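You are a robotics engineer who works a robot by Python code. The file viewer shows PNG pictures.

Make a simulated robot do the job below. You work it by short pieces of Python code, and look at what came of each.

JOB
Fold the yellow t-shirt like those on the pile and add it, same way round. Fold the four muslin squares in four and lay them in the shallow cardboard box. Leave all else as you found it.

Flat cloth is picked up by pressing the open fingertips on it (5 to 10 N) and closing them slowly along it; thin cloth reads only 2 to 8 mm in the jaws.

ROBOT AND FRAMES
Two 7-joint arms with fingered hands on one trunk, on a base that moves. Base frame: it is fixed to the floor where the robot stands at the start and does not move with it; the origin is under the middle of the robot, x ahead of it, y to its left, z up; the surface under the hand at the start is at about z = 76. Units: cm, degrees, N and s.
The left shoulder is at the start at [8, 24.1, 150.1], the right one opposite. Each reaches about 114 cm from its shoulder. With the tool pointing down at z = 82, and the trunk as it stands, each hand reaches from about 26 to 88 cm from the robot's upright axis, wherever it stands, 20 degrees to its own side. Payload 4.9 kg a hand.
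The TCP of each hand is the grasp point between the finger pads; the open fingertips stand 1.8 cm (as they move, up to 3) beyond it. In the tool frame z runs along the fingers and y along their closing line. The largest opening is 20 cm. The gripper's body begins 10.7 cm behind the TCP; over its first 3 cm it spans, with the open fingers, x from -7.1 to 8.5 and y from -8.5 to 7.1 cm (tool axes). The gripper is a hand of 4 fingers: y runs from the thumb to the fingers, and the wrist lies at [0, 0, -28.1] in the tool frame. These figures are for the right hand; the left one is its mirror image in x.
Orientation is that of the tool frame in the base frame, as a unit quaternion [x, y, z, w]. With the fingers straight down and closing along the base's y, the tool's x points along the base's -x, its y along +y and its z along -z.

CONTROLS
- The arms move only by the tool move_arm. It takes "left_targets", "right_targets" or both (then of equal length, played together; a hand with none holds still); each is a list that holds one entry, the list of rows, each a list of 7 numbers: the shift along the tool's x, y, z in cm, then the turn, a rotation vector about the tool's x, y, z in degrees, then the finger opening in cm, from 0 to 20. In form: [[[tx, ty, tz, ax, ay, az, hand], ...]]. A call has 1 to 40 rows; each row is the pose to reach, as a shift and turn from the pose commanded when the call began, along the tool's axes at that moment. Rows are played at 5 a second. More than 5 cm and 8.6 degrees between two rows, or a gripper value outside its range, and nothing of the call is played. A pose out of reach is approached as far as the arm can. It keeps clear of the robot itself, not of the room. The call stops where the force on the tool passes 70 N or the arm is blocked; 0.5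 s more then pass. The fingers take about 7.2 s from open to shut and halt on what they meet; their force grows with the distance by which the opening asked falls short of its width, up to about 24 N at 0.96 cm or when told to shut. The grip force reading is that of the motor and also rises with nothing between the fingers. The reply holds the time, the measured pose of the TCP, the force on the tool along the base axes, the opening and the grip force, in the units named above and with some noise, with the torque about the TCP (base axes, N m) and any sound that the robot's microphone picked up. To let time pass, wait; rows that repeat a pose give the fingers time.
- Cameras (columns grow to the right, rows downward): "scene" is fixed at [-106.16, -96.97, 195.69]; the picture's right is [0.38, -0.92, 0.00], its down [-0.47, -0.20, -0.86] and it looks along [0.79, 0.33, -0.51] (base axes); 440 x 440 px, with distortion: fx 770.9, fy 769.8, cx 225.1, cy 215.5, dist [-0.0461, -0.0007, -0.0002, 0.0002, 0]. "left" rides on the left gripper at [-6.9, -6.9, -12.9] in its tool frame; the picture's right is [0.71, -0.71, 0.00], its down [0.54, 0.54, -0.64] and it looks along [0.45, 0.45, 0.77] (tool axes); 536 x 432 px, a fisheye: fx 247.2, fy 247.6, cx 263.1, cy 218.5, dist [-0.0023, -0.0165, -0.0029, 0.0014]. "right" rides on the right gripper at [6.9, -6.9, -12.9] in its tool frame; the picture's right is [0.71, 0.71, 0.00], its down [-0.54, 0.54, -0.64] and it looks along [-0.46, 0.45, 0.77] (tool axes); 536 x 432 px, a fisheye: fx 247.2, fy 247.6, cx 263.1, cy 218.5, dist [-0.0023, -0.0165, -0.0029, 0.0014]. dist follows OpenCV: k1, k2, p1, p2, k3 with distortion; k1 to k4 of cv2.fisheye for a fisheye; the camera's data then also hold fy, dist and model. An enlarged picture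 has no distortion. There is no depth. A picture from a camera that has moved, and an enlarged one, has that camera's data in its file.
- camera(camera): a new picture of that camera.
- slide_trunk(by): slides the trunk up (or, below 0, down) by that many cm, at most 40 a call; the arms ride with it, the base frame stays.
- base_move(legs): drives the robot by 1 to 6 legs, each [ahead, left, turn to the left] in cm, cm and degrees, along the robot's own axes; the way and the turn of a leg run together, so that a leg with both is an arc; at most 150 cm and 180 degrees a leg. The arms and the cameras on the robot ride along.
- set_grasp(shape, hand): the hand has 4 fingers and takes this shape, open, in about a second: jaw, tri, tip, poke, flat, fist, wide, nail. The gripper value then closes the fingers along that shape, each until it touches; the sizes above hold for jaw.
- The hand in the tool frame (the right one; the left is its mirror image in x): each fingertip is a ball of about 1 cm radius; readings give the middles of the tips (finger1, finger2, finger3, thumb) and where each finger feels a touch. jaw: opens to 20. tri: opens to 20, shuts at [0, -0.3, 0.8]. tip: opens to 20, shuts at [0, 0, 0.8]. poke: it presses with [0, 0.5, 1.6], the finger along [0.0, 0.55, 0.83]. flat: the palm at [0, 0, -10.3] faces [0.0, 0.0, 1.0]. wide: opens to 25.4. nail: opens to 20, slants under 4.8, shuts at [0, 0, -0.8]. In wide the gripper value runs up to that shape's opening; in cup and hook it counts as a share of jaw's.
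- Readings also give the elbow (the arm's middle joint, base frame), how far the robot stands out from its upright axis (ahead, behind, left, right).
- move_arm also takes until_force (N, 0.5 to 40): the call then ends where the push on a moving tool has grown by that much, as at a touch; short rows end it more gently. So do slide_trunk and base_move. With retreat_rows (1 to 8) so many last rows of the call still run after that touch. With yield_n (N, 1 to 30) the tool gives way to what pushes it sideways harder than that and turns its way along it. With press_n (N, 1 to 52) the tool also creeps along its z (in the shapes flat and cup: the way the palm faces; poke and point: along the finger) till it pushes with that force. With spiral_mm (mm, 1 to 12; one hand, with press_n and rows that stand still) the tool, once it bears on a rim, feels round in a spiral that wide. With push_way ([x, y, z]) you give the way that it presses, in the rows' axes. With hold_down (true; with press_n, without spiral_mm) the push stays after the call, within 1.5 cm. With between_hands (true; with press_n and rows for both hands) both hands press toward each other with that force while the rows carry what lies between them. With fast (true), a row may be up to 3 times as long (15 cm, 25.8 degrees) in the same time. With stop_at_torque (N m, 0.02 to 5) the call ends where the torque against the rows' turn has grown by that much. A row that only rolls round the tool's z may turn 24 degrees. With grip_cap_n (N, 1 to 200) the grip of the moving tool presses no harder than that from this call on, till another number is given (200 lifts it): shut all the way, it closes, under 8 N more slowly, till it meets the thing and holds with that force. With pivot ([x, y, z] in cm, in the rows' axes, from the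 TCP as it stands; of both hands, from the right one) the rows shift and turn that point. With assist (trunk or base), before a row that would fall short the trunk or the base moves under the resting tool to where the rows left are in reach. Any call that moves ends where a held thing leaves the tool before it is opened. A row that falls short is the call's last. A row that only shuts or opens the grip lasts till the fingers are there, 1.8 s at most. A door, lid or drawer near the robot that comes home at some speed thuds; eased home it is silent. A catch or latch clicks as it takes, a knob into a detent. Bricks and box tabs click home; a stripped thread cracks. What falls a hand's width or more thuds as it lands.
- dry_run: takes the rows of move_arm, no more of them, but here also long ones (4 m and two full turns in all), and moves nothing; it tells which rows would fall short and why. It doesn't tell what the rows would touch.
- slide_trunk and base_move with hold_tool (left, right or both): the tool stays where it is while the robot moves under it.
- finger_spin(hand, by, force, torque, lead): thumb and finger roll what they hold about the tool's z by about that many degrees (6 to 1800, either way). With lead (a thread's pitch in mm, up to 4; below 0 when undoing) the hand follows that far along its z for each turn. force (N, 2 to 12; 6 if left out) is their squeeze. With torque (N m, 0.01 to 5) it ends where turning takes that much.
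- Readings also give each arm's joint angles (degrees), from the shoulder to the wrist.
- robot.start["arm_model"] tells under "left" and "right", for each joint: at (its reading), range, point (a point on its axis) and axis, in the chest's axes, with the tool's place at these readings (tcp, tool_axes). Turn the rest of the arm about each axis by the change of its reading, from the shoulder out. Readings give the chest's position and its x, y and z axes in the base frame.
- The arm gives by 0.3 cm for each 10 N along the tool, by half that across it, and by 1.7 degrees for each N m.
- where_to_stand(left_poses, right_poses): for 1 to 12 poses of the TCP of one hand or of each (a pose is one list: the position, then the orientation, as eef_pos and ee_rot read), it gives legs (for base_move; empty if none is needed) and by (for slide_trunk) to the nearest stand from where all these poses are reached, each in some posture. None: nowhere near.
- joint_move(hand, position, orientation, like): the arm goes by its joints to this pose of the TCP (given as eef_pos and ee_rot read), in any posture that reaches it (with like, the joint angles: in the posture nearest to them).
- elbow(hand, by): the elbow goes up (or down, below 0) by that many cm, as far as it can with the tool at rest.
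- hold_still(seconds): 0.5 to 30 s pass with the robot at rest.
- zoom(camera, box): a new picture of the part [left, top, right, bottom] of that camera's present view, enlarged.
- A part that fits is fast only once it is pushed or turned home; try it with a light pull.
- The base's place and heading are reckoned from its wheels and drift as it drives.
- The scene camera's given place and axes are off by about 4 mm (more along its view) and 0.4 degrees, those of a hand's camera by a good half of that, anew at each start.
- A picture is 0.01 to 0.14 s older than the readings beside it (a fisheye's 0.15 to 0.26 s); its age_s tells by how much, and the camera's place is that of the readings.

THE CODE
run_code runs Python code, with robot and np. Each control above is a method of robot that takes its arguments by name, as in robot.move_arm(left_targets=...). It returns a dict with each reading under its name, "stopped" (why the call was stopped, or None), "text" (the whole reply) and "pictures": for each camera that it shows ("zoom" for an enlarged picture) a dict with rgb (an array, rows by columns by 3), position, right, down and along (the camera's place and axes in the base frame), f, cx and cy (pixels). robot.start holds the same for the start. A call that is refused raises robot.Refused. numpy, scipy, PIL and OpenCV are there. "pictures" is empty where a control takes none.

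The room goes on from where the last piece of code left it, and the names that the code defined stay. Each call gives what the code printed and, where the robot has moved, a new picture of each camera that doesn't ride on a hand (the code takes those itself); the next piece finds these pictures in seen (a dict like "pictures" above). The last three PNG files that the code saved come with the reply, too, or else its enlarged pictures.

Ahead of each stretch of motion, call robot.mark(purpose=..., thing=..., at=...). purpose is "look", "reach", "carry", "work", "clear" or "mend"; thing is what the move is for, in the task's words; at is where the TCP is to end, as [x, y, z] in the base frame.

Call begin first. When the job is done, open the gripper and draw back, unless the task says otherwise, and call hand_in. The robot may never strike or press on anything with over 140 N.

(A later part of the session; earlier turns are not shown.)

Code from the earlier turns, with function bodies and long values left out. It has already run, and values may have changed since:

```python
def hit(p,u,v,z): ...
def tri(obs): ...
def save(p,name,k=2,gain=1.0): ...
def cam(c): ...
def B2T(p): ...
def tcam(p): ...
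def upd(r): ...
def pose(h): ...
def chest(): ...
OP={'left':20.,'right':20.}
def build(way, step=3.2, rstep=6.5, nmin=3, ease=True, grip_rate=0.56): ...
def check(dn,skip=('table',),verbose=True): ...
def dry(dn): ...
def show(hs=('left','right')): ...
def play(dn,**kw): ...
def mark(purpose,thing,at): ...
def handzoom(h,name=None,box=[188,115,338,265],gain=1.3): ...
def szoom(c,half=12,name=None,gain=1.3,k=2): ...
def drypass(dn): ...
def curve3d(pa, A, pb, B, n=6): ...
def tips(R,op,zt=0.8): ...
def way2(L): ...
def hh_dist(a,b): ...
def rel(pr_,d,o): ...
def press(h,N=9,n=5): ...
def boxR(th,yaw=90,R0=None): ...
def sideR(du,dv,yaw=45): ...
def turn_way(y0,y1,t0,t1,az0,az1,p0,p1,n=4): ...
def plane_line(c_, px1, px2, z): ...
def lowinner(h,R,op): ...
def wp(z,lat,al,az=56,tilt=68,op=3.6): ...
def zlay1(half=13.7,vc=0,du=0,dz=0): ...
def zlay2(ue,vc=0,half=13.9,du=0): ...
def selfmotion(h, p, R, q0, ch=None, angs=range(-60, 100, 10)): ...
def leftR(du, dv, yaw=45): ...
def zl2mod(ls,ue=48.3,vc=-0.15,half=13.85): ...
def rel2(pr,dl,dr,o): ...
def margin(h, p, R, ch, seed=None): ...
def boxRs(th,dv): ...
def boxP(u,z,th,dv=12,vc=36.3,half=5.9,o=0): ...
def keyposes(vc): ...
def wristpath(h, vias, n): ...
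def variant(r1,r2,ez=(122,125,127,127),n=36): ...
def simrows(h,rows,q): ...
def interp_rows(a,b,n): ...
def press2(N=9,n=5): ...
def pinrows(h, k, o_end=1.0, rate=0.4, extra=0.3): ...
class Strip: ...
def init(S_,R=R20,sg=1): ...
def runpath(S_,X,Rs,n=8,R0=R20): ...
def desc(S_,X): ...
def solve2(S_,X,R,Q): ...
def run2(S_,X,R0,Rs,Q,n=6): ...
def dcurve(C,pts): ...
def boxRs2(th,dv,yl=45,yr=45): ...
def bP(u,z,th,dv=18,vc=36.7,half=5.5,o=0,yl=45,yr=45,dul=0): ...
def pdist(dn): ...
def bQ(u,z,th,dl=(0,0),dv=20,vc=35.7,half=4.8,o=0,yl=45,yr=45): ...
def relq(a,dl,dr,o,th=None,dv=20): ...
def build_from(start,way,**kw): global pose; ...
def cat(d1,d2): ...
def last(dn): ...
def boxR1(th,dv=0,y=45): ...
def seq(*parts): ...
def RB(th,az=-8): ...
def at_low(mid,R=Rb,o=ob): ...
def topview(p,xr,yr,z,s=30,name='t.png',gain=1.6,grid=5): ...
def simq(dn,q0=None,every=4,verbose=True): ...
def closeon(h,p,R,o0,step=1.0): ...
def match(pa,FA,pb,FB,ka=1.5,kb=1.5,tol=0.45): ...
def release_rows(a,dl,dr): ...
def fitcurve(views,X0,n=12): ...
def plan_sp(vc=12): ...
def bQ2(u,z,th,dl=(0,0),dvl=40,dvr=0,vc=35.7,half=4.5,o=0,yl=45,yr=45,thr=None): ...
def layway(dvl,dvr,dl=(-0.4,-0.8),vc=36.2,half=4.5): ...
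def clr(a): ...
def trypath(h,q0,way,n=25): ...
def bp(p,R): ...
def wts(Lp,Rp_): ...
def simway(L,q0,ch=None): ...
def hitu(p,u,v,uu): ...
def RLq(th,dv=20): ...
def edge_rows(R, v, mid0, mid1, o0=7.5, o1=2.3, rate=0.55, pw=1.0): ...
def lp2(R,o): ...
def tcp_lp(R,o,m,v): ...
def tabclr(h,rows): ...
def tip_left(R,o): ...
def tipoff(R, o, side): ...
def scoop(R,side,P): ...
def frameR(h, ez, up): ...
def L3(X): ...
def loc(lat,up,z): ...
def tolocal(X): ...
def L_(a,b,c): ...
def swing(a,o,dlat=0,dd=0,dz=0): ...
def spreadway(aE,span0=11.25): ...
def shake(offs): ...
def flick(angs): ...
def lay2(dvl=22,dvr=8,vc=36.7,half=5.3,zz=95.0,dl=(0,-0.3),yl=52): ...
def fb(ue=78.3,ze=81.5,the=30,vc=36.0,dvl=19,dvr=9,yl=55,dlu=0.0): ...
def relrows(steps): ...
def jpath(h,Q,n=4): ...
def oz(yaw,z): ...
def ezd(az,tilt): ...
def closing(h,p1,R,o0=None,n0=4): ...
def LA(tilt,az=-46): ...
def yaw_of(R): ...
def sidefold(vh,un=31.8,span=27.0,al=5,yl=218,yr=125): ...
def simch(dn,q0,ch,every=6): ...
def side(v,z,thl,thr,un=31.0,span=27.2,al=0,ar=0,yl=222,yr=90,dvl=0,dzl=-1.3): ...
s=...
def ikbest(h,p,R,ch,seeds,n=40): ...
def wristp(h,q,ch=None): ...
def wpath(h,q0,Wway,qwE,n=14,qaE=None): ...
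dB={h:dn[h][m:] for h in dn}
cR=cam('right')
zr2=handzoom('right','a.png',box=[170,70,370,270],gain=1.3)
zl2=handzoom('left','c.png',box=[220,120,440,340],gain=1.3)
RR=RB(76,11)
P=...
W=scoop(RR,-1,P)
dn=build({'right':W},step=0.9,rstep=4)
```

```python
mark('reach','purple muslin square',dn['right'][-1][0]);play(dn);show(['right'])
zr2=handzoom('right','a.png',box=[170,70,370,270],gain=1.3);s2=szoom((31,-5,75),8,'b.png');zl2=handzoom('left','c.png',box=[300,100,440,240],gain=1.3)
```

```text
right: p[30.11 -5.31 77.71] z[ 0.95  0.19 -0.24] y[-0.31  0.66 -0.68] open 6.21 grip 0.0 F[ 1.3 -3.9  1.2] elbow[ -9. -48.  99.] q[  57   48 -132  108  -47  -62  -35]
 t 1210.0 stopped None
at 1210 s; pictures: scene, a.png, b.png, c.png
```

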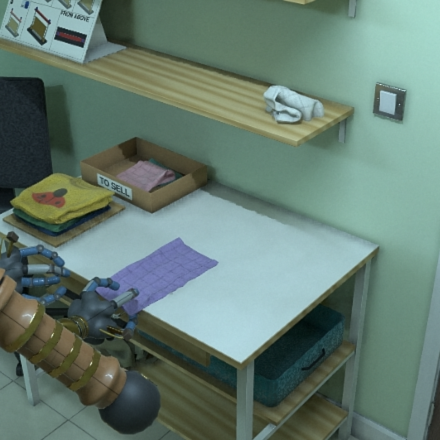

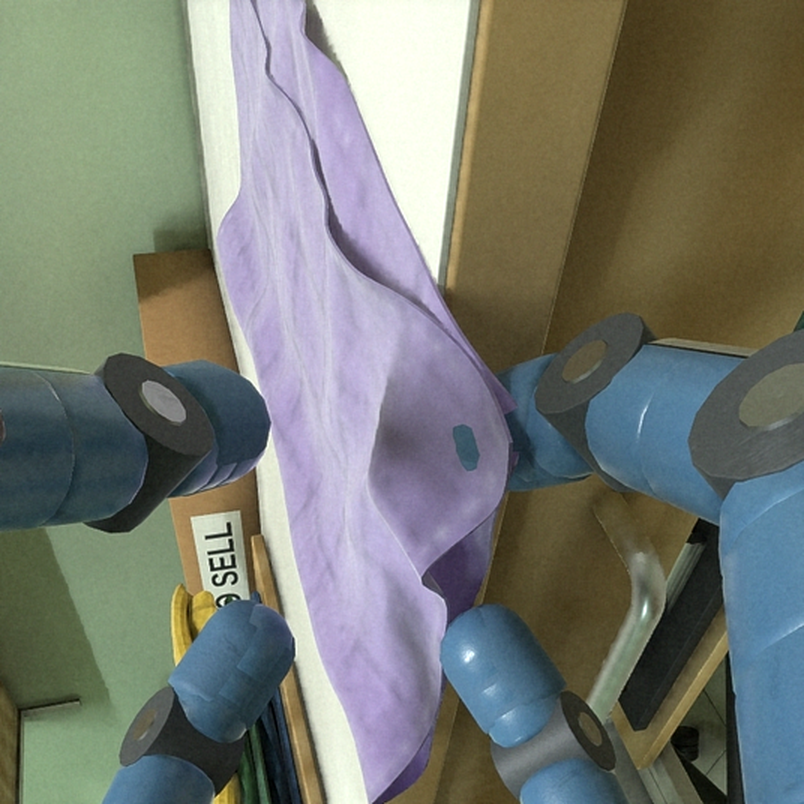

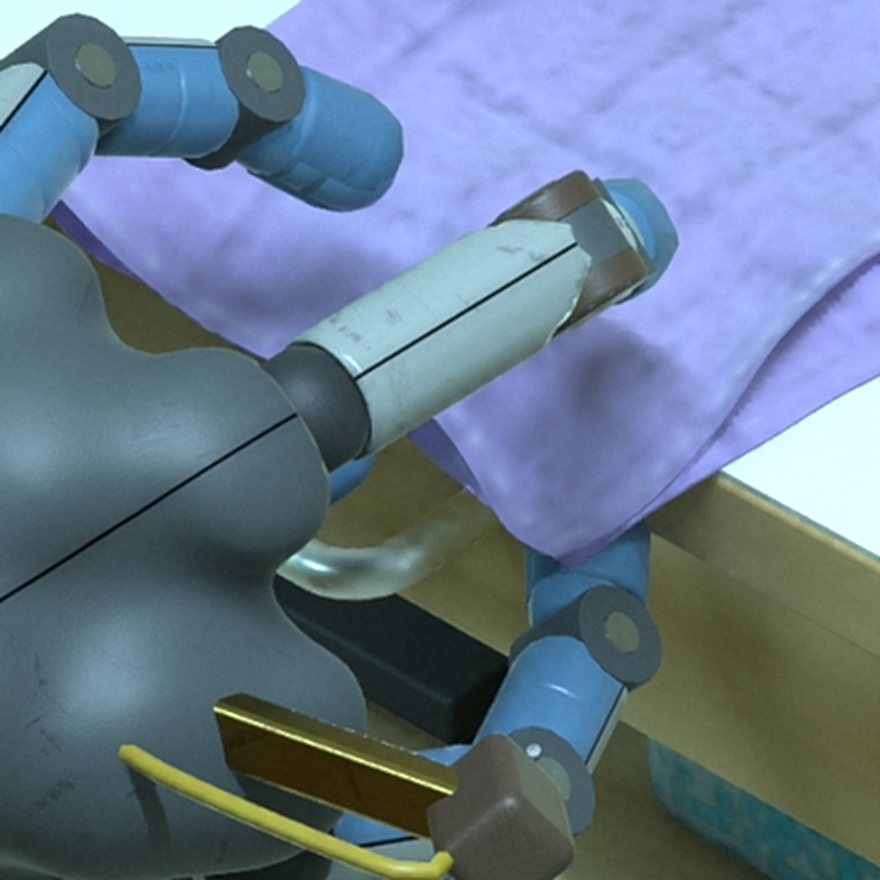

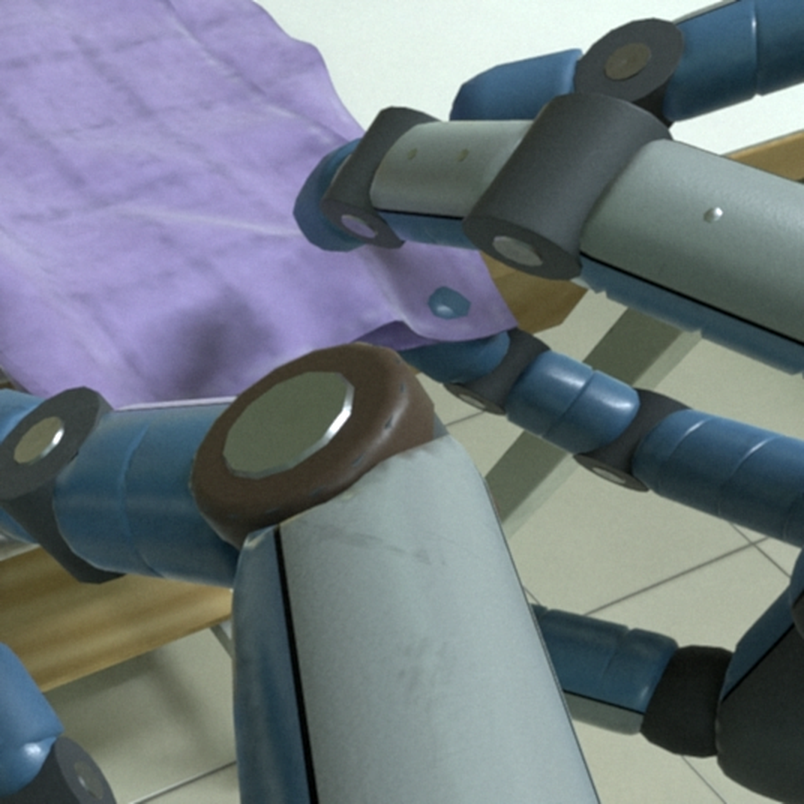

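```python
def close_scoop(R,side,p0,p1,o0):
    oo=list(np.arange(o0-0.55,0.95,-0.55));n=len(oo)
    P=[(np.array(p0)+(np.array(p1)-p0)*min(1,(i+1)/(n-2)),o) for i,o in enumerate(oo)]
    W=scoop(R,side,P);return W+[(W[-1][0],R,0.4),(W[-1][0],R,0),(W[-1][0],R,0)]
dn={'right':close_scoop(RR,-1,(30.75,-8.2,74.7),(31.15,-8.15,75.55),6.3)};res,hh=check(dn,skip=());print(tabclr('right',dn['right']))
mark('reach','purple muslin square',dn['right'][-1][0]);play(dn);show(['right'])
zr2=handzoom('right','a.png',box=[170,70,370,270],gain=1.3);s2=szoom((31,-2,76),10,'b.png');zl2=handzoom('left','c.png',box=[240,100,440,300],gain=1.3)
```

```text
check right hand (-0.1, 'table', 9) arm (25.4, 'table', 8) ikerr 0 q [  58.   49. -132.  106.  -48.  -60.  -32.]
 rows 12 hand-hand (9.3, 0)
[0.5, 0.5, 0.4, 0.4, 0.3, 0.3, -0.0, -0.0, -0.0, -0.1, 0.4, 0.4]
 right: p[30.53 -7.1  76.87] z[ 0.95  0.18 -0.24] y[-0.3   0.66 -0.69] open 0.66 grip 23.9 F[-2.3 -5.   2.1] elbow[ -9. -49.  99.] q[  58   48 -133  107  -48  -61  -33]
 t 1213.3 stopped None
at 1213 s; pictures: scene, a.png, b.png, c.png
```

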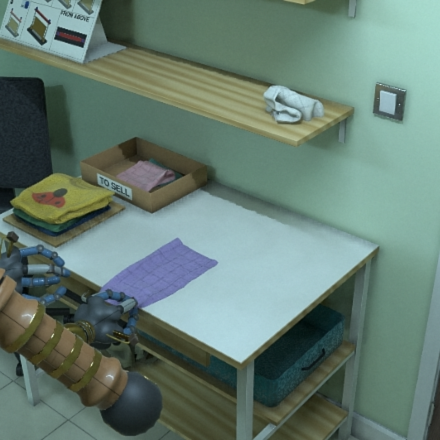

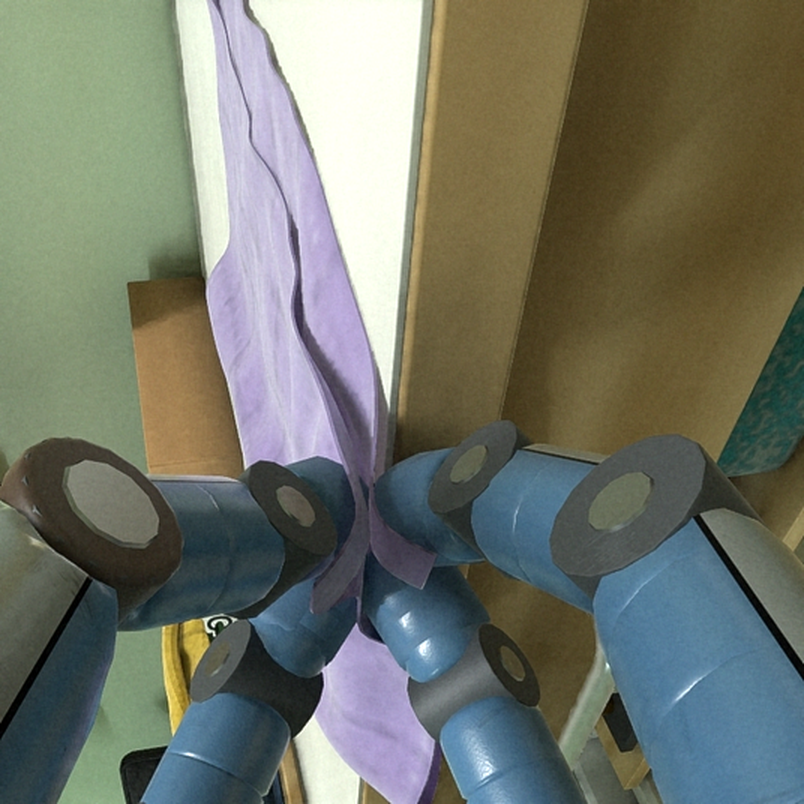

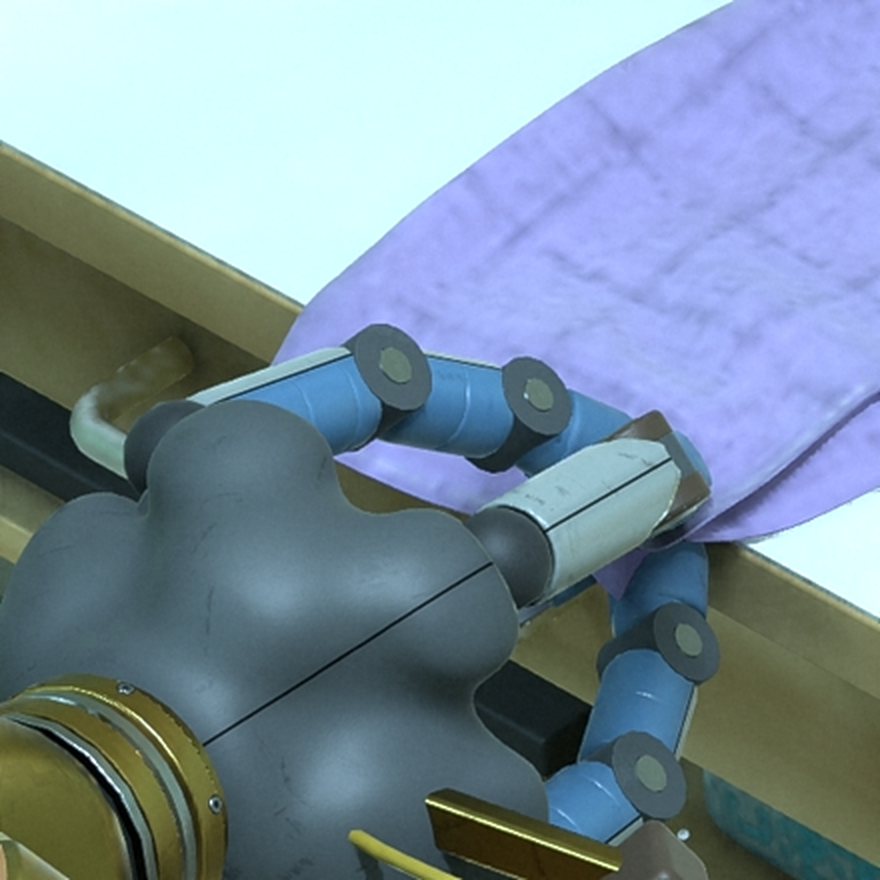

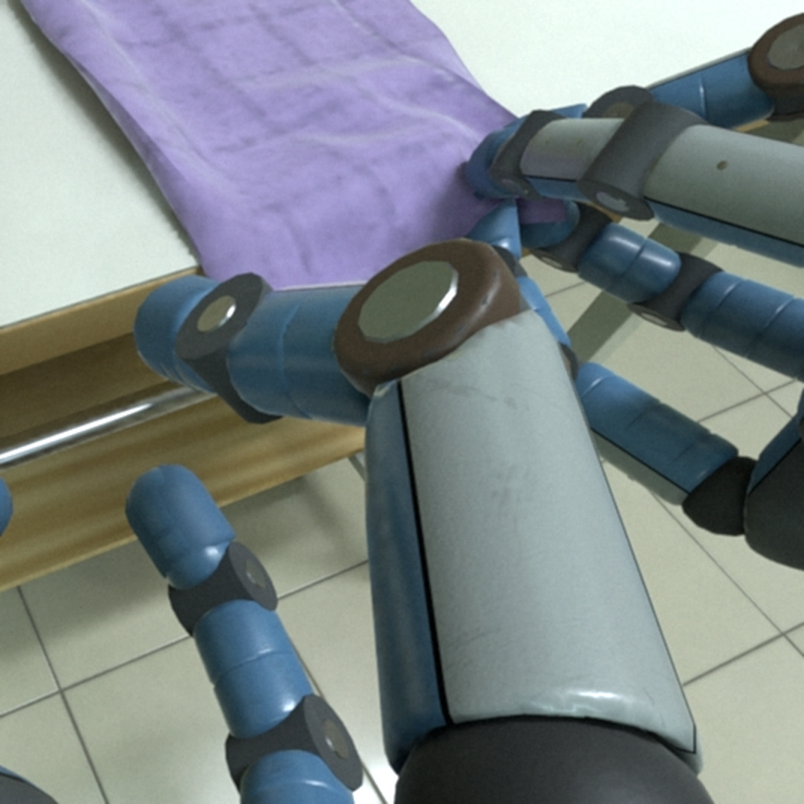

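```python
print('crease at edge',hit(zl2,200/1.5,268/1.5,76.6))
pr,Rr=pose('right');OP['right']=0
pin=pr+0.6*Rr.apply([0,0,1]);RR2=RB(76,19);pr2=pin+[-0.5,0,0.1]-0.6*RR2.apply([0,0,1])
RLh=RB(72,-27)
Wl=scoop(RLh,+1,[((27,7,75.5),5),((27.8,4.0,73.8),5)])
dn=build({'left':Wl,'right':[(pr2,RR2,0),(pr2,RR2,0)]},step=1.8,rstep=4);res,hh=check(dn,skip=())
fin=scoop(RLh,+1,[((30.9,3.6,73.8),5),((31.15,3.7,75.5),2.0)]);print([hh_dist(a,(pr2,RR2,0)) for a in fin],tabclr('left',fin))
if hh[0]>=1 and drypass(dn):
    mark('reach','purple muslin square',(30.5,3,76.5));play(dn);show()
    zl2=handzoom('left','c.png',box=[170,80,370,280],gain=1.3);zr2=handzoom('right','a.png',box=[180,180,340,340],gain=1.3);s2=szoom((31,1,76),9,'b.png')
```

```text
crease at edge [31.88408672  5.36477933 76.6       ]
 check left hand (3.1, 'table', 8) arm (26.9, 'table', 8) ikerr 0 q [  44.   61. -138.  109.  -43.  -59. -114.]
 check right hand (0.6, 'table', 0) arm (25.1, 'table', 5) ikerr 0 q [  59.   54. -135.  107.  -51.  -53.  -28.]
 rows 9 hand-hand (1.4, 8)
[0.4, 1.8] [0.5, -0.0]
 left: p[26.71  1.82 76.37] z[ 0.85 -0.43 -0.32] y[ 0.12  0.74 -0.67] open 4.89 grip 0.0 F[-1.2  3.1  0.3] elbow[  1.  49. 107.] q[  44   62 -138  110  -43  -60 -114]
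 right: p[30.18 -7.27 76.94] z[ 0.92  0.31 -0.24] y[-0.39  0.62 -0.69] open 0.66 grip 24.3 F[ 0.9 -3.2  1.9] elbow[ -8. -51. 102.] q[  59   53 -135  107  -51  -53  -28]
 t 1215.5 stopped None
at 1215 s; pictures: scene, c.png, a.png, b.png
```

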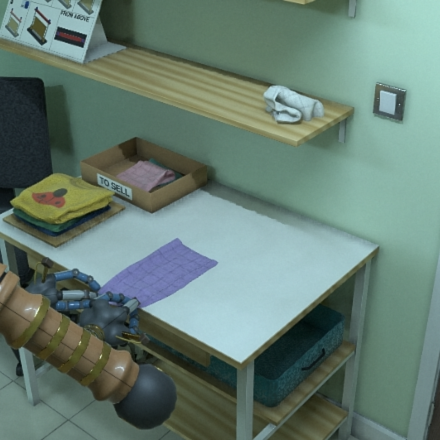

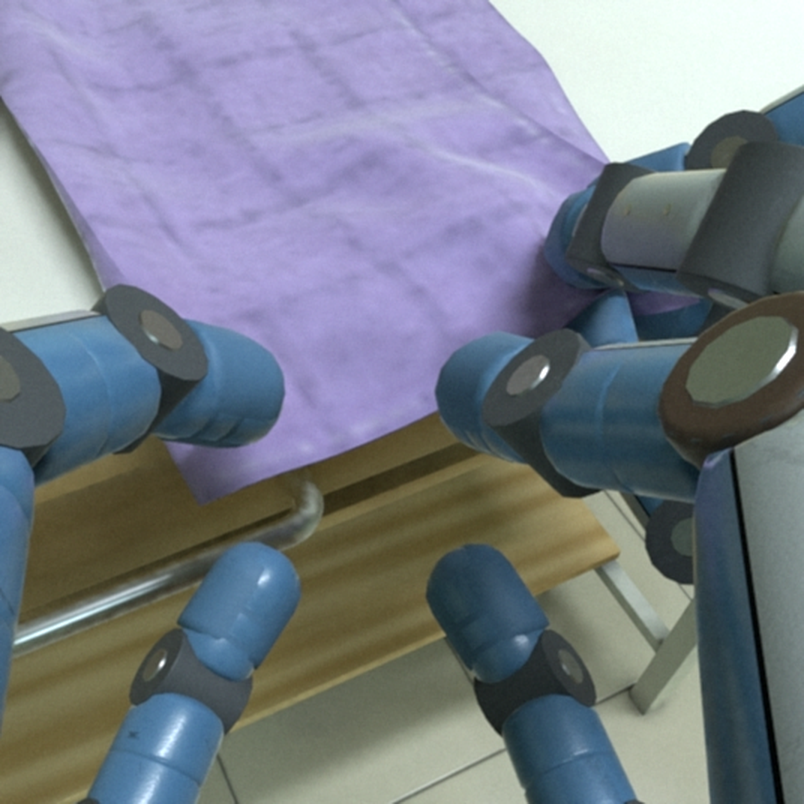

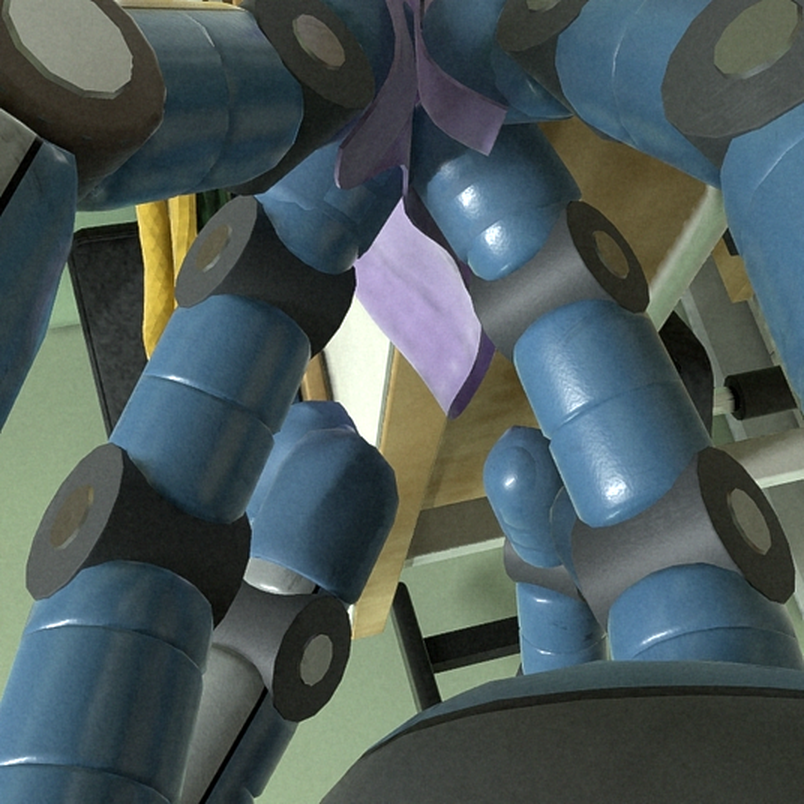

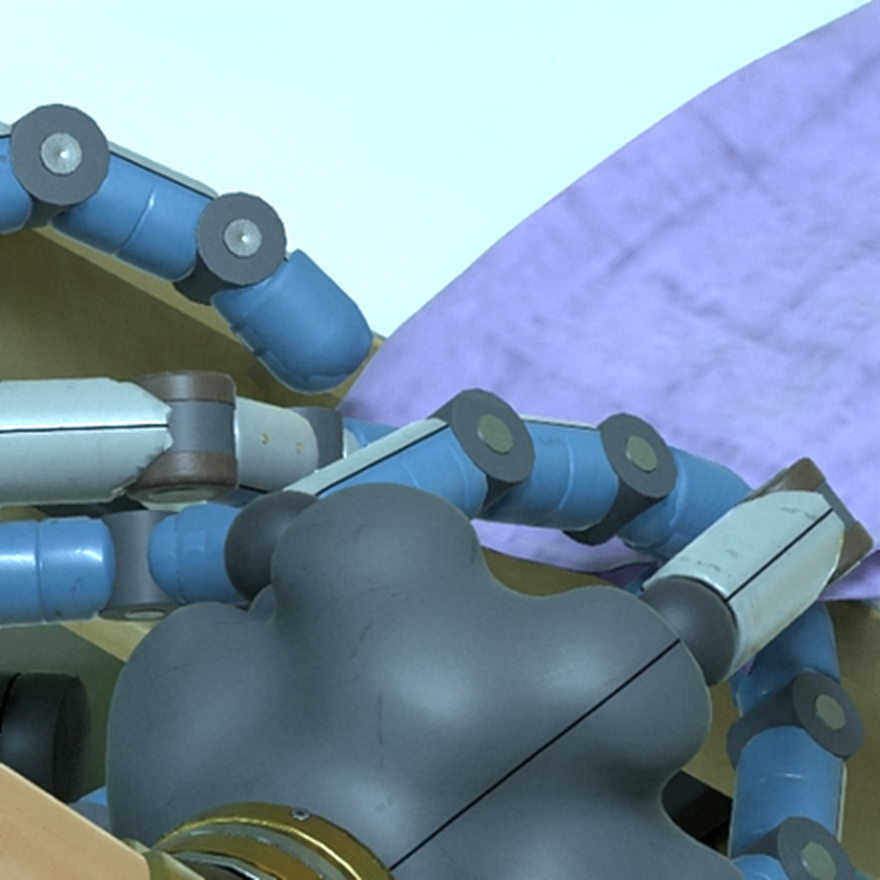

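```python
print('crease',tri([(zl2,200/1.5,504/1.5),(zr2,452/1.5,419/1.5)]))
curve3d(zr2,np.array([(452,419),(470,370),(481,325),(455,260),(403,200)])/1.5,zl2,np.array([(200,504),(300,468),(370,440),(440,410)])/1.5,6)
print([hit(zl2,u/1.5,v/1.5,76.5).round(1) for u,v in [(105,280),(60,190),(0,95)]])
print([hitu(zr2,u/1.5,v/1.5,30.2).round(1) for u,v in [(470,400),(495,352)]])
```

```text
crease (array([29.55,  4.45, 75.33]), [0.08, 0.08])
[301. 279.] 0 (array([29.55,  4.45, 75.33]), [0.08, 0.08])
[313. 248.] 51 (array([29.82,  2.43, 75.02]), [0.0, 0.0])
[321. 216.] 120 (array([29.76, -0.38, 75.13]), [0.0, 0.0])
[308. 186.] 149 (array([30.  , -1.67, 75.36]), [0.3, 0.3])
[290. 158.] 149 (array([30.49, -1.9 , 75.44]), [0.75, 0.75])
[269. 133.] 149 (array([30.91, -2.12, 75.63]), [1.22, 1.22])
[array([36.1,  4.2, 76.5]), array([40.1,  4.2, 76.5]), array([45.4,  4.5, 76.5])]
[array([30.2,  5.4, 74.5]), array([30.2,  2.5, 74.3])]
at 1215 s; pictures: none, as the robot has not moved
```

```python
RLh=RB(72,-33)
Wl=scoop(RLh,+1,[((28.8,3.7,73.1),4.4),((30.3,3.4,73.1),4.3),((30.8,3.35,73.9),4.1),((31.0,3.35,74.7),3.8)])
dn=build({'left':Wl},step=0.9,rstep=4);res,hh=check(dn,skip=());print(tabclr('left',dn['left']))
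if hh[0]>=0.8 and drypass(dn):
    mark('reach','purple muslin square',(30.5,2.5,76.5));play(dn);show()
    zl2=handzoom('left','c.png',box=[170,80,370,280],gain=1.3);zr2=handzoom('right','a.png',box=[180,180,340,340],gain=1.3)
```

```text
check left hand (0.4, 'table', 6) arm (22.7, 'table', 5) ikerr 0 q [  43.   65. -137.  106.  -45.  -50. -109.]
 rows 8 hand-hand (1.4, 5)
[2.7, 2.0, 1.5, 0.9, 0.6, 0.6, 0.4, 0.4]
 left: p[29.7   1.68 76.88] z[ 0.8  -0.52 -0.31] y[ 0.2   0.71 -0.68] open 3.9 grip 0.1 F[-2.   3.4 -0.3] elbow[  2.  50. 110.] q[  43   66 -137  107  -46  -50 -108]
 right: p[30.18 -7.25 76.94] z[ 0.92  0.32 -0.24] y[-0.39  0.61 -0.69] open 0.66 grip 24.3 F[ 0.9 -3.1  2. ] elbow[ -8. -51. 102.] q[  59   53 -135  107  -51  -53  -28]
 t 1217.5 stopped None
at 1218 s; pictures: scene, c.png, a.png
```

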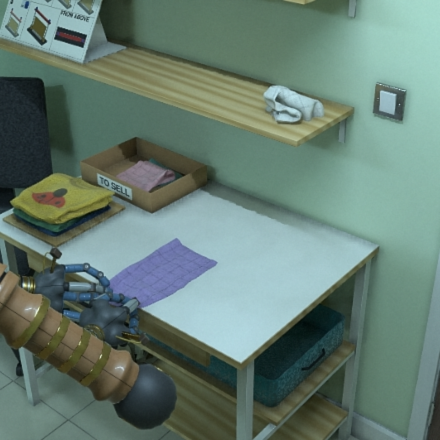

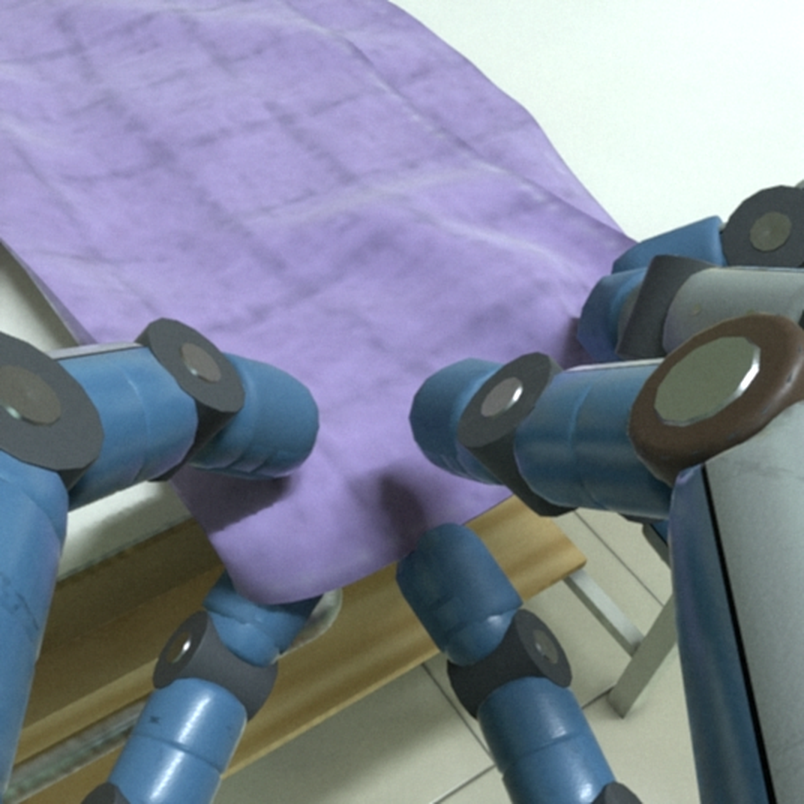

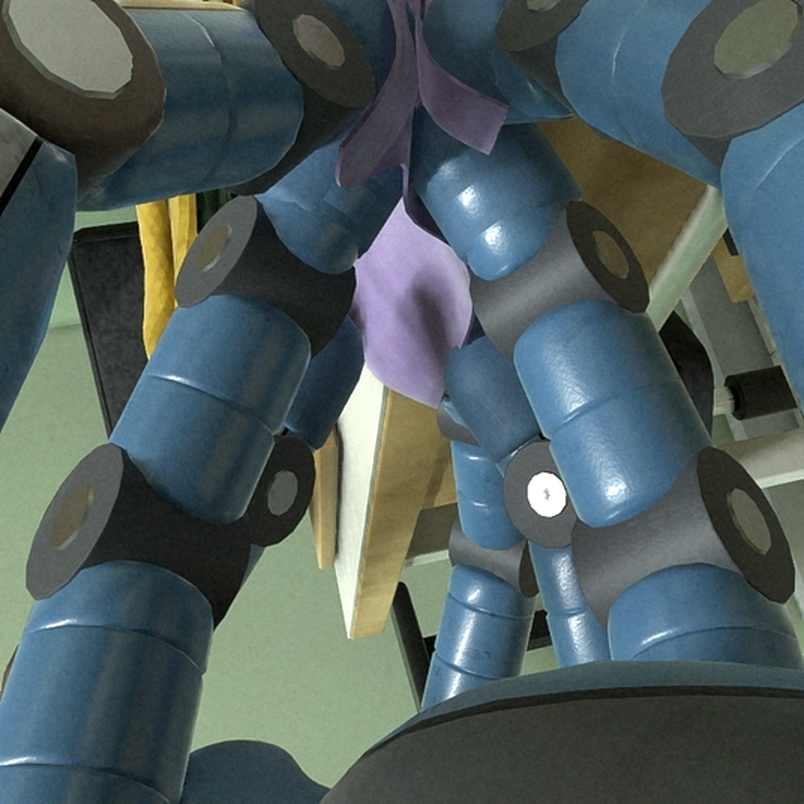

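```python
W=scoop(RLh,+1,[((31.0,3.35,74.4),3.3),((31.1,3.35,74.4),2.75),((31.15,3.35,74.8),2.2),((31.15,3.35,75.3),1.65),((31.1,3.35,75.7),1.1)])
W+=[(W[-1][0],RLh,0.4),(W[-1][0],RLh,0),(W[-1][0],RLh,0)]
dn={'left':W};res,hh=check(dn,skip=());print(tabclr('left',W))
play(dn);show()
zl2=handzoom('left','c.png',gain=1.4);zr2=handzoom('right','a.png',box=[180,180,340,340],gain=1.3);print(np.linalg.norm(pose('left')[0]-pose('right')[0]))
```

```text
check left hand (0.0, 'table', 2) arm (22.1, 'table', 1) ikerr 0 q [  43.   66. -137.  106.  -46.  -49. -108.]
 rows 8 hand-hand (1.6, 0)
[0.4, 0.1, 0.0, 0.0, 0.1, 0.1, 0.6, 0.6]
 left: p[30.35  2.47 76.9 ] z[ 0.8  -0.52 -0.31] y[ 0.2   0.71 -0.68] open 1.26 grip 15.4 F[-0.9  1.1  0.5] elbow[  2.  50. 110.] q[  44   66 -137  106  -47  -49 -107]
 right: p[30.17 -7.23 76.94] z[ 0.92  0.32 -0.24] y[-0.39  0.61 -0.69] open 0.66 grip 23.6 F[ 0.7 -2.2  1.9] elbow[ -8. -51. 102.] q[  59   53 -135  107  -51  -53  -28]
 t 1220.2 stopped None
9.700582456739388
at 1220 s; pictures: scene, c.png, a.png
```

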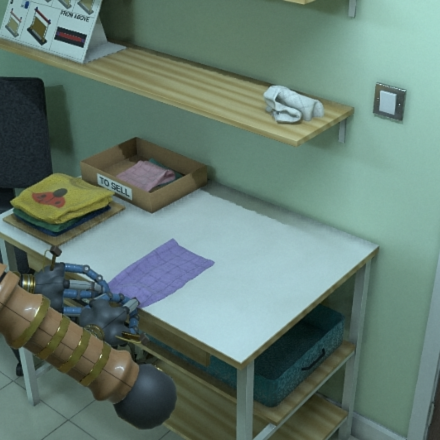

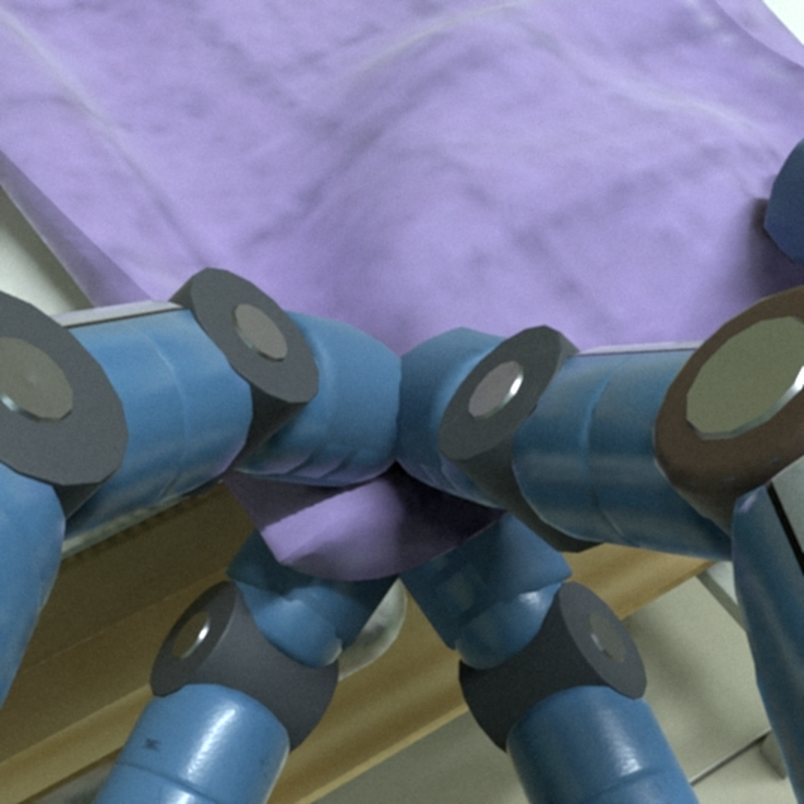

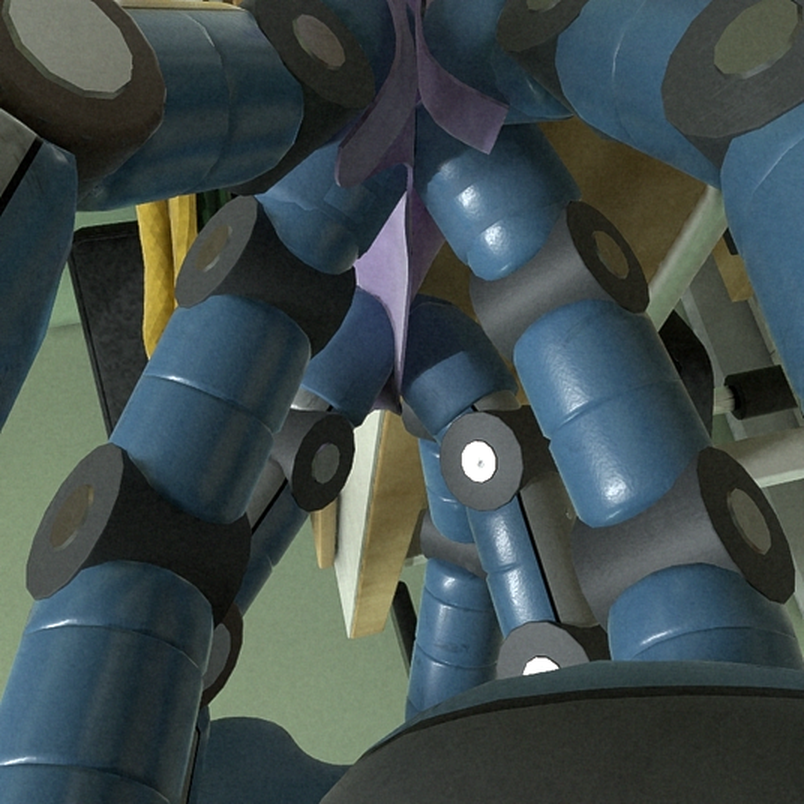

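```python
pl,Rl=pose('left');pr,Rr=pose('right');vc=(pl[1]+pr[1])/2
L=[((pl+[-0.2,0,3],Rl,0),(pr+[-0.2,0,3],Rr,0)),bQ2(34,90,70,dvl=30,dvr=16,vc=vc,half=4.9,yl=48),bQ2(41,103,64,dvl=28,dvr=14,vc=vc,half=4.9,yl=50),bQ2(42,112,58,dvl=27,dvr=12,vc=vc+1,half=4.9,yl=52)]
dn=build(way2(L),step=2.8,rstep=5);res,hh=check(dn,skip=())
if hh[0]>=1 and drypass(dn):
    mark('carry','purple muslin square',dn['right'][-1][0]);play(dn);show()
    s=szoom((45,-1,97),20,'c.png');cR=cam('right');save(cR,'b.png',1.6,1.2);cL=cam('left');save(cL,'a.png',1.6,1.2)
```

```text
check left hand (1.2, 'table', 0) arm (22.8, 'table', 0) ikerr 0 q [  41.  108. -111.  120.   19.  -38. -105.]
 check right hand (1.5, 'table', 0) arm (25.5, 'table', 0) ikerr 0 q [ 45.  89. -95. 123.  29. -66. -48.]
 rows 16 hand-hand (2.2, 15)
 left: p[ 41.9    3.48 112.09] z[ 0.76 -0.45 -0.47] y[-0.18  0.55 -0.81] open 1.2 grip 24.3 F[-1.4  1.4 -0.2] elbow[  6.  51. 144.] q[  42  108 -110  121   18  -38 -104]
 right: p[ 42.12  -6.19 112.01] z[ 0.83  0.22 -0.52] y[-0.5   0.69 -0.52] open 0.63 grip 24.3 F[ 1.2 -1.1  1.5] elbow[  6. -52. 129.] q[ 45  89 -95 124  29 -66 -48]
 t 1224.0 stopped None
at 1226 s; pictures: scene, c.png, b.png, a.png
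```

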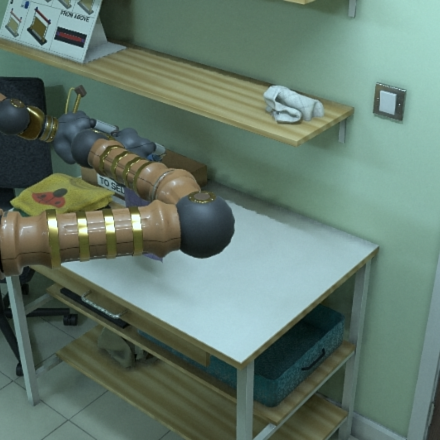

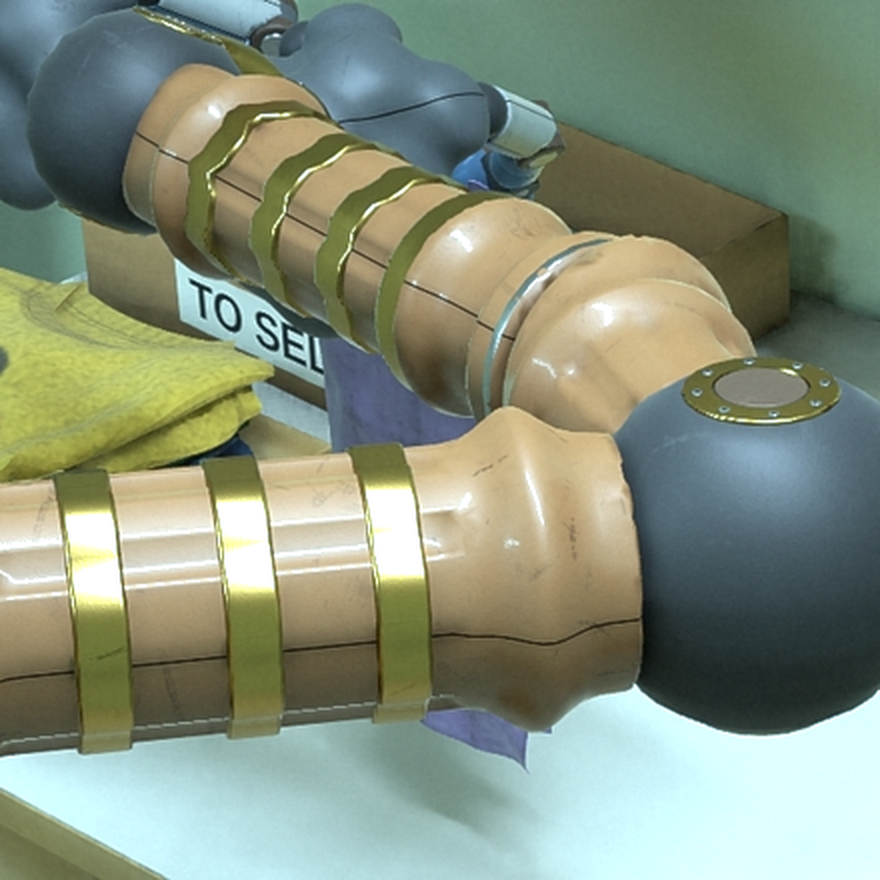

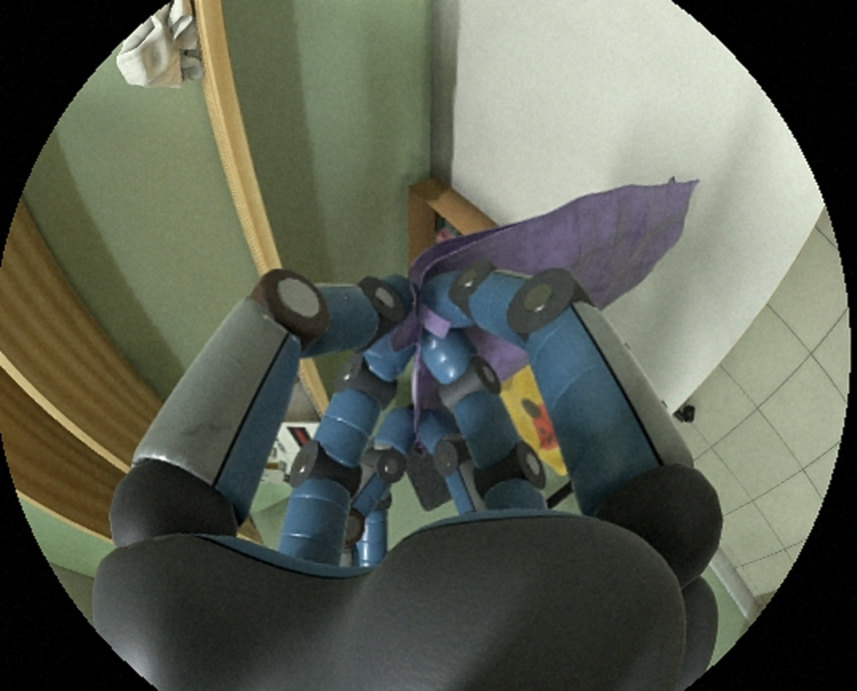

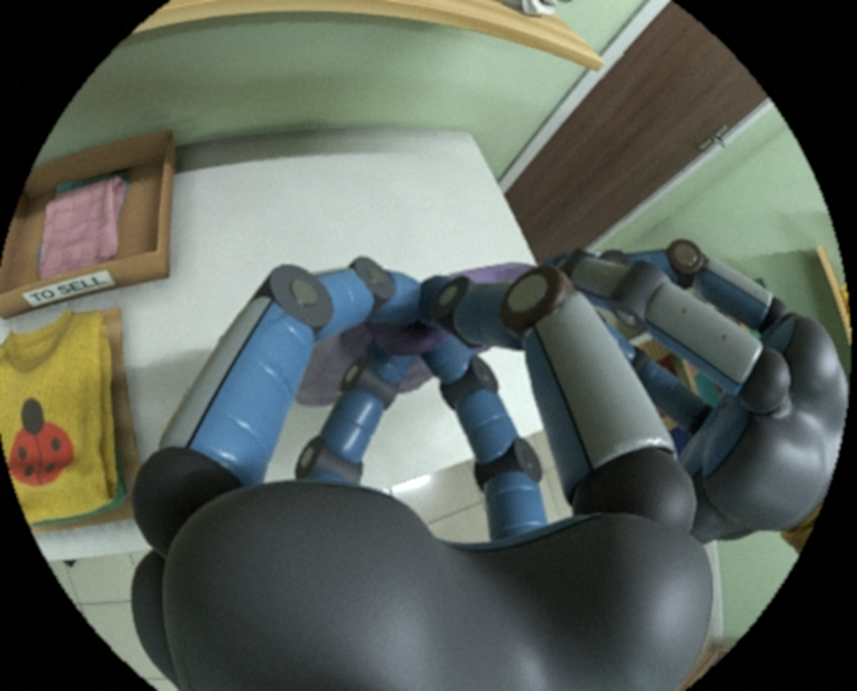

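```python
mark('carry','purple muslin square',(58.5,28,118));r=upd(robot.slide_trunk(by=12));ch=chest();print(ch[0])
du,dv=-9.5-ch[0][0],15.8-ch[0][1]
a0=bQ2(58.5-du,118.5,58,dvl=27,dvr=12,vc=33-dv,half=4.9,yl=52)
dn=build(way2([a0]),step=3.2,rstep=6);res,hh=check(dn)
if drypass(dn) and hh[0]>=1:
    play(dn);show()
    r=upd(robot.base_move(legs=[[float(du),float(dv),0]]));show();print(chest()[0])
    s=szoom((62,33,102),21,'c.png');cL=cam('left');save(cL,'b.png',1.6,1.3);zr2=handzoom('right','a.png',box=[250,70,450,270])
```

```text
[-35.61731761   0.73286186 142.7       ]
 check left hand (27.5, 'shelf', 0) arm (46.8, 'upshelf', 0) ikerr 0 q [  71.  103. -115.  133.    3.  -27. -108.]
 check right hand (27.4, 'shelf', 0) arm (48.3, 'upshelf', 0) ikerr 0 q [ 19.  83. -99. 122.  20. -88. -35.]
 rows 9 hand-hand (2.2, 1)
 left: p[ 32.27  22.84 118.45] z[ 0.75 -0.46 -0.47] y[-0.18  0.55 -0.82] open 1.2 grip 24.1 F[-1.3  1.8  1. ] elbow[-11.  65. 151.] q[  71  103 -115  133    2  -26 -108]
 right: p[ 32.33  13.13 118.48] z[ 0.83  0.2  -0.52] y[-0.5   0.69 -0.52] open 0.63 grip 24.0 F[ 2.1 -1.6  3.5] elbow[ 15. -34. 136.] q[ 19  82 -99 122  20 -89 -35]
 t 1231.2 stopped None
 left: p[ 58.99  38.32 118.39] z[ 0.76 -0.45 -0.47] y[-0.19  0.54 -0.82] open 1.2 grip 24.6 F[-1.4  0.7  0.5] elbow[ 16.  81. 151.] q[  72  103 -115  133    2  -26 -108]
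 right: p[ 59.15  28.57 118.42] z[ 0.83  0.21 -0.52] y[-0.5   0.69 -0.52] open 0.63 grip 24.0 F[ 1.4 -1.7  3.3] elbow[ 42. -18. 136.] q[ 19  82 -99 122  20 -89 -35]
 t 1234.5 stopped None
[ -8.89004388  16.18542925 142.86      ]
at 1237 s; pictures: scene, c.png, b.png, a.png
```

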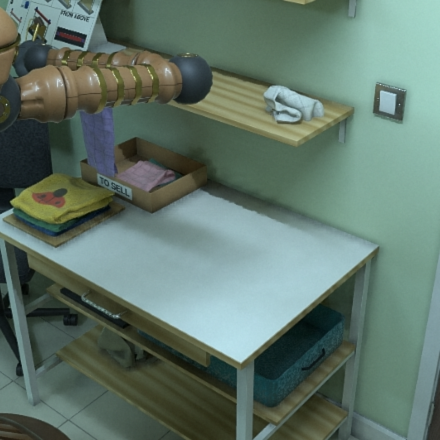

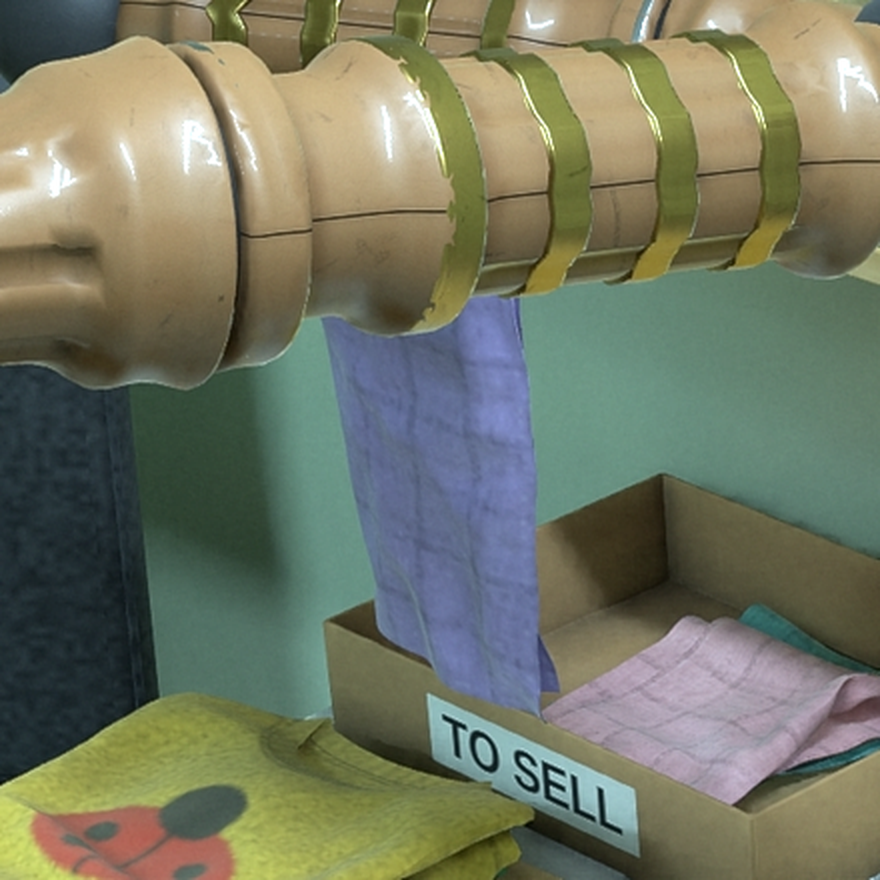

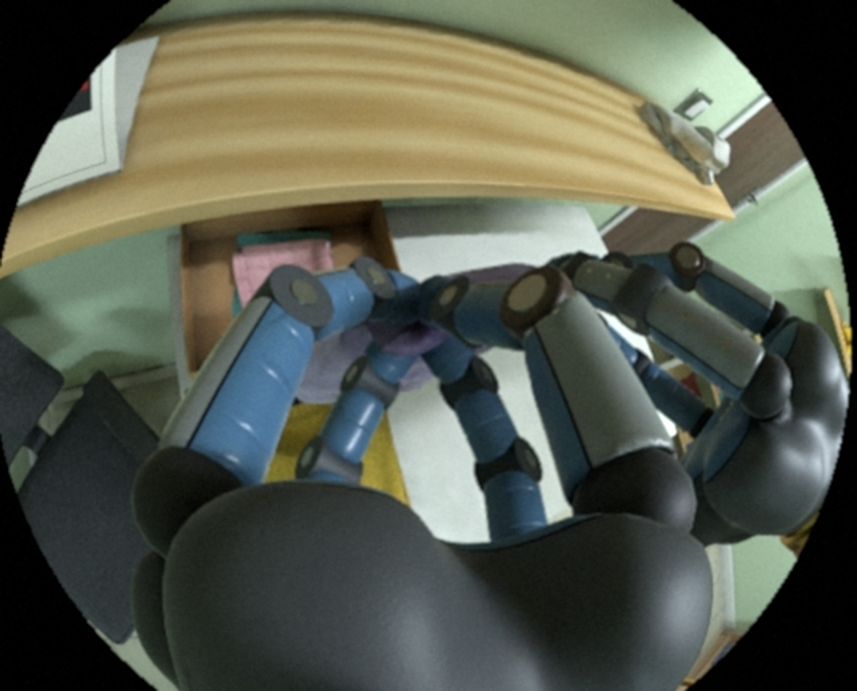

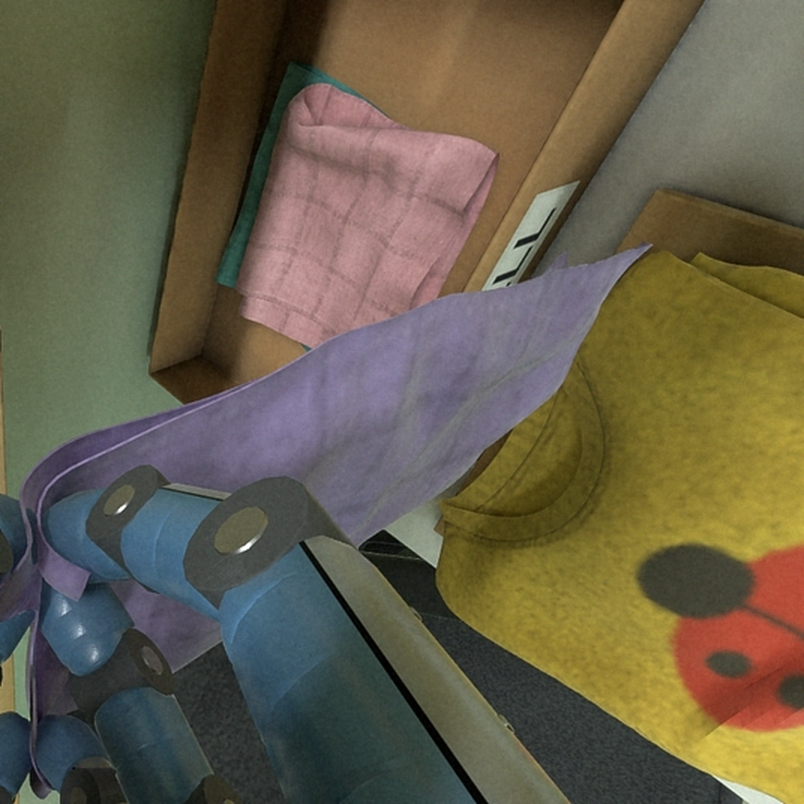

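```python
cLt=tcam(cL)
print('near',tri([(s,542/2,718/2),(zr2,652/1.5,244/1.5)]),'far',tri([(s,558/2,690/2),(zr2,565/1.5,254/1.5)]))
print('crease',[hitu(s,u/2,v/2,62.3).round(1) for u,v in [(324,320),(350,470),(377,628)]],'hem',[hitu(s,u/2,v/2,62.3).round(1) for u,v in [(520,300),(536,500)]])
for (u,v) in [(300,208),(450,197),(600,203)]: print('shelf bottom edge',hit(cLt,u/1.6,v/1.6,113.4).round(1))
topview(zr2,(64,98),(16,56),83.1,s=20,name='a.png',gain=1.3)
topview(zr2,(64,98),(16,56),78.6,s=20,name='b.png',gain=1.3)
```

```text
near (array([60.46, 26.72, 89.72]), [0.41, 0.41]) far (array([63.04, 28.09, 89.73]), [0.31, 0.31])
crease [array([ 62.3,  41.4, 106. ]), array([62.3, 40.6, 98.2]), array([62.3, 39.8, 89.8])] hem [array([ 62.3,  27.3, 110.8]), array([ 62.3,  27.3, 100.6])]
shelf bottom edge [ 69.5  40.7 113.4]
shelf bottom edge [ 69.5  30.2 113.4]
shelf bottom edge [ 69.4  13.1 113.4]
at 1237 s; pictures: a.png, b.png
```

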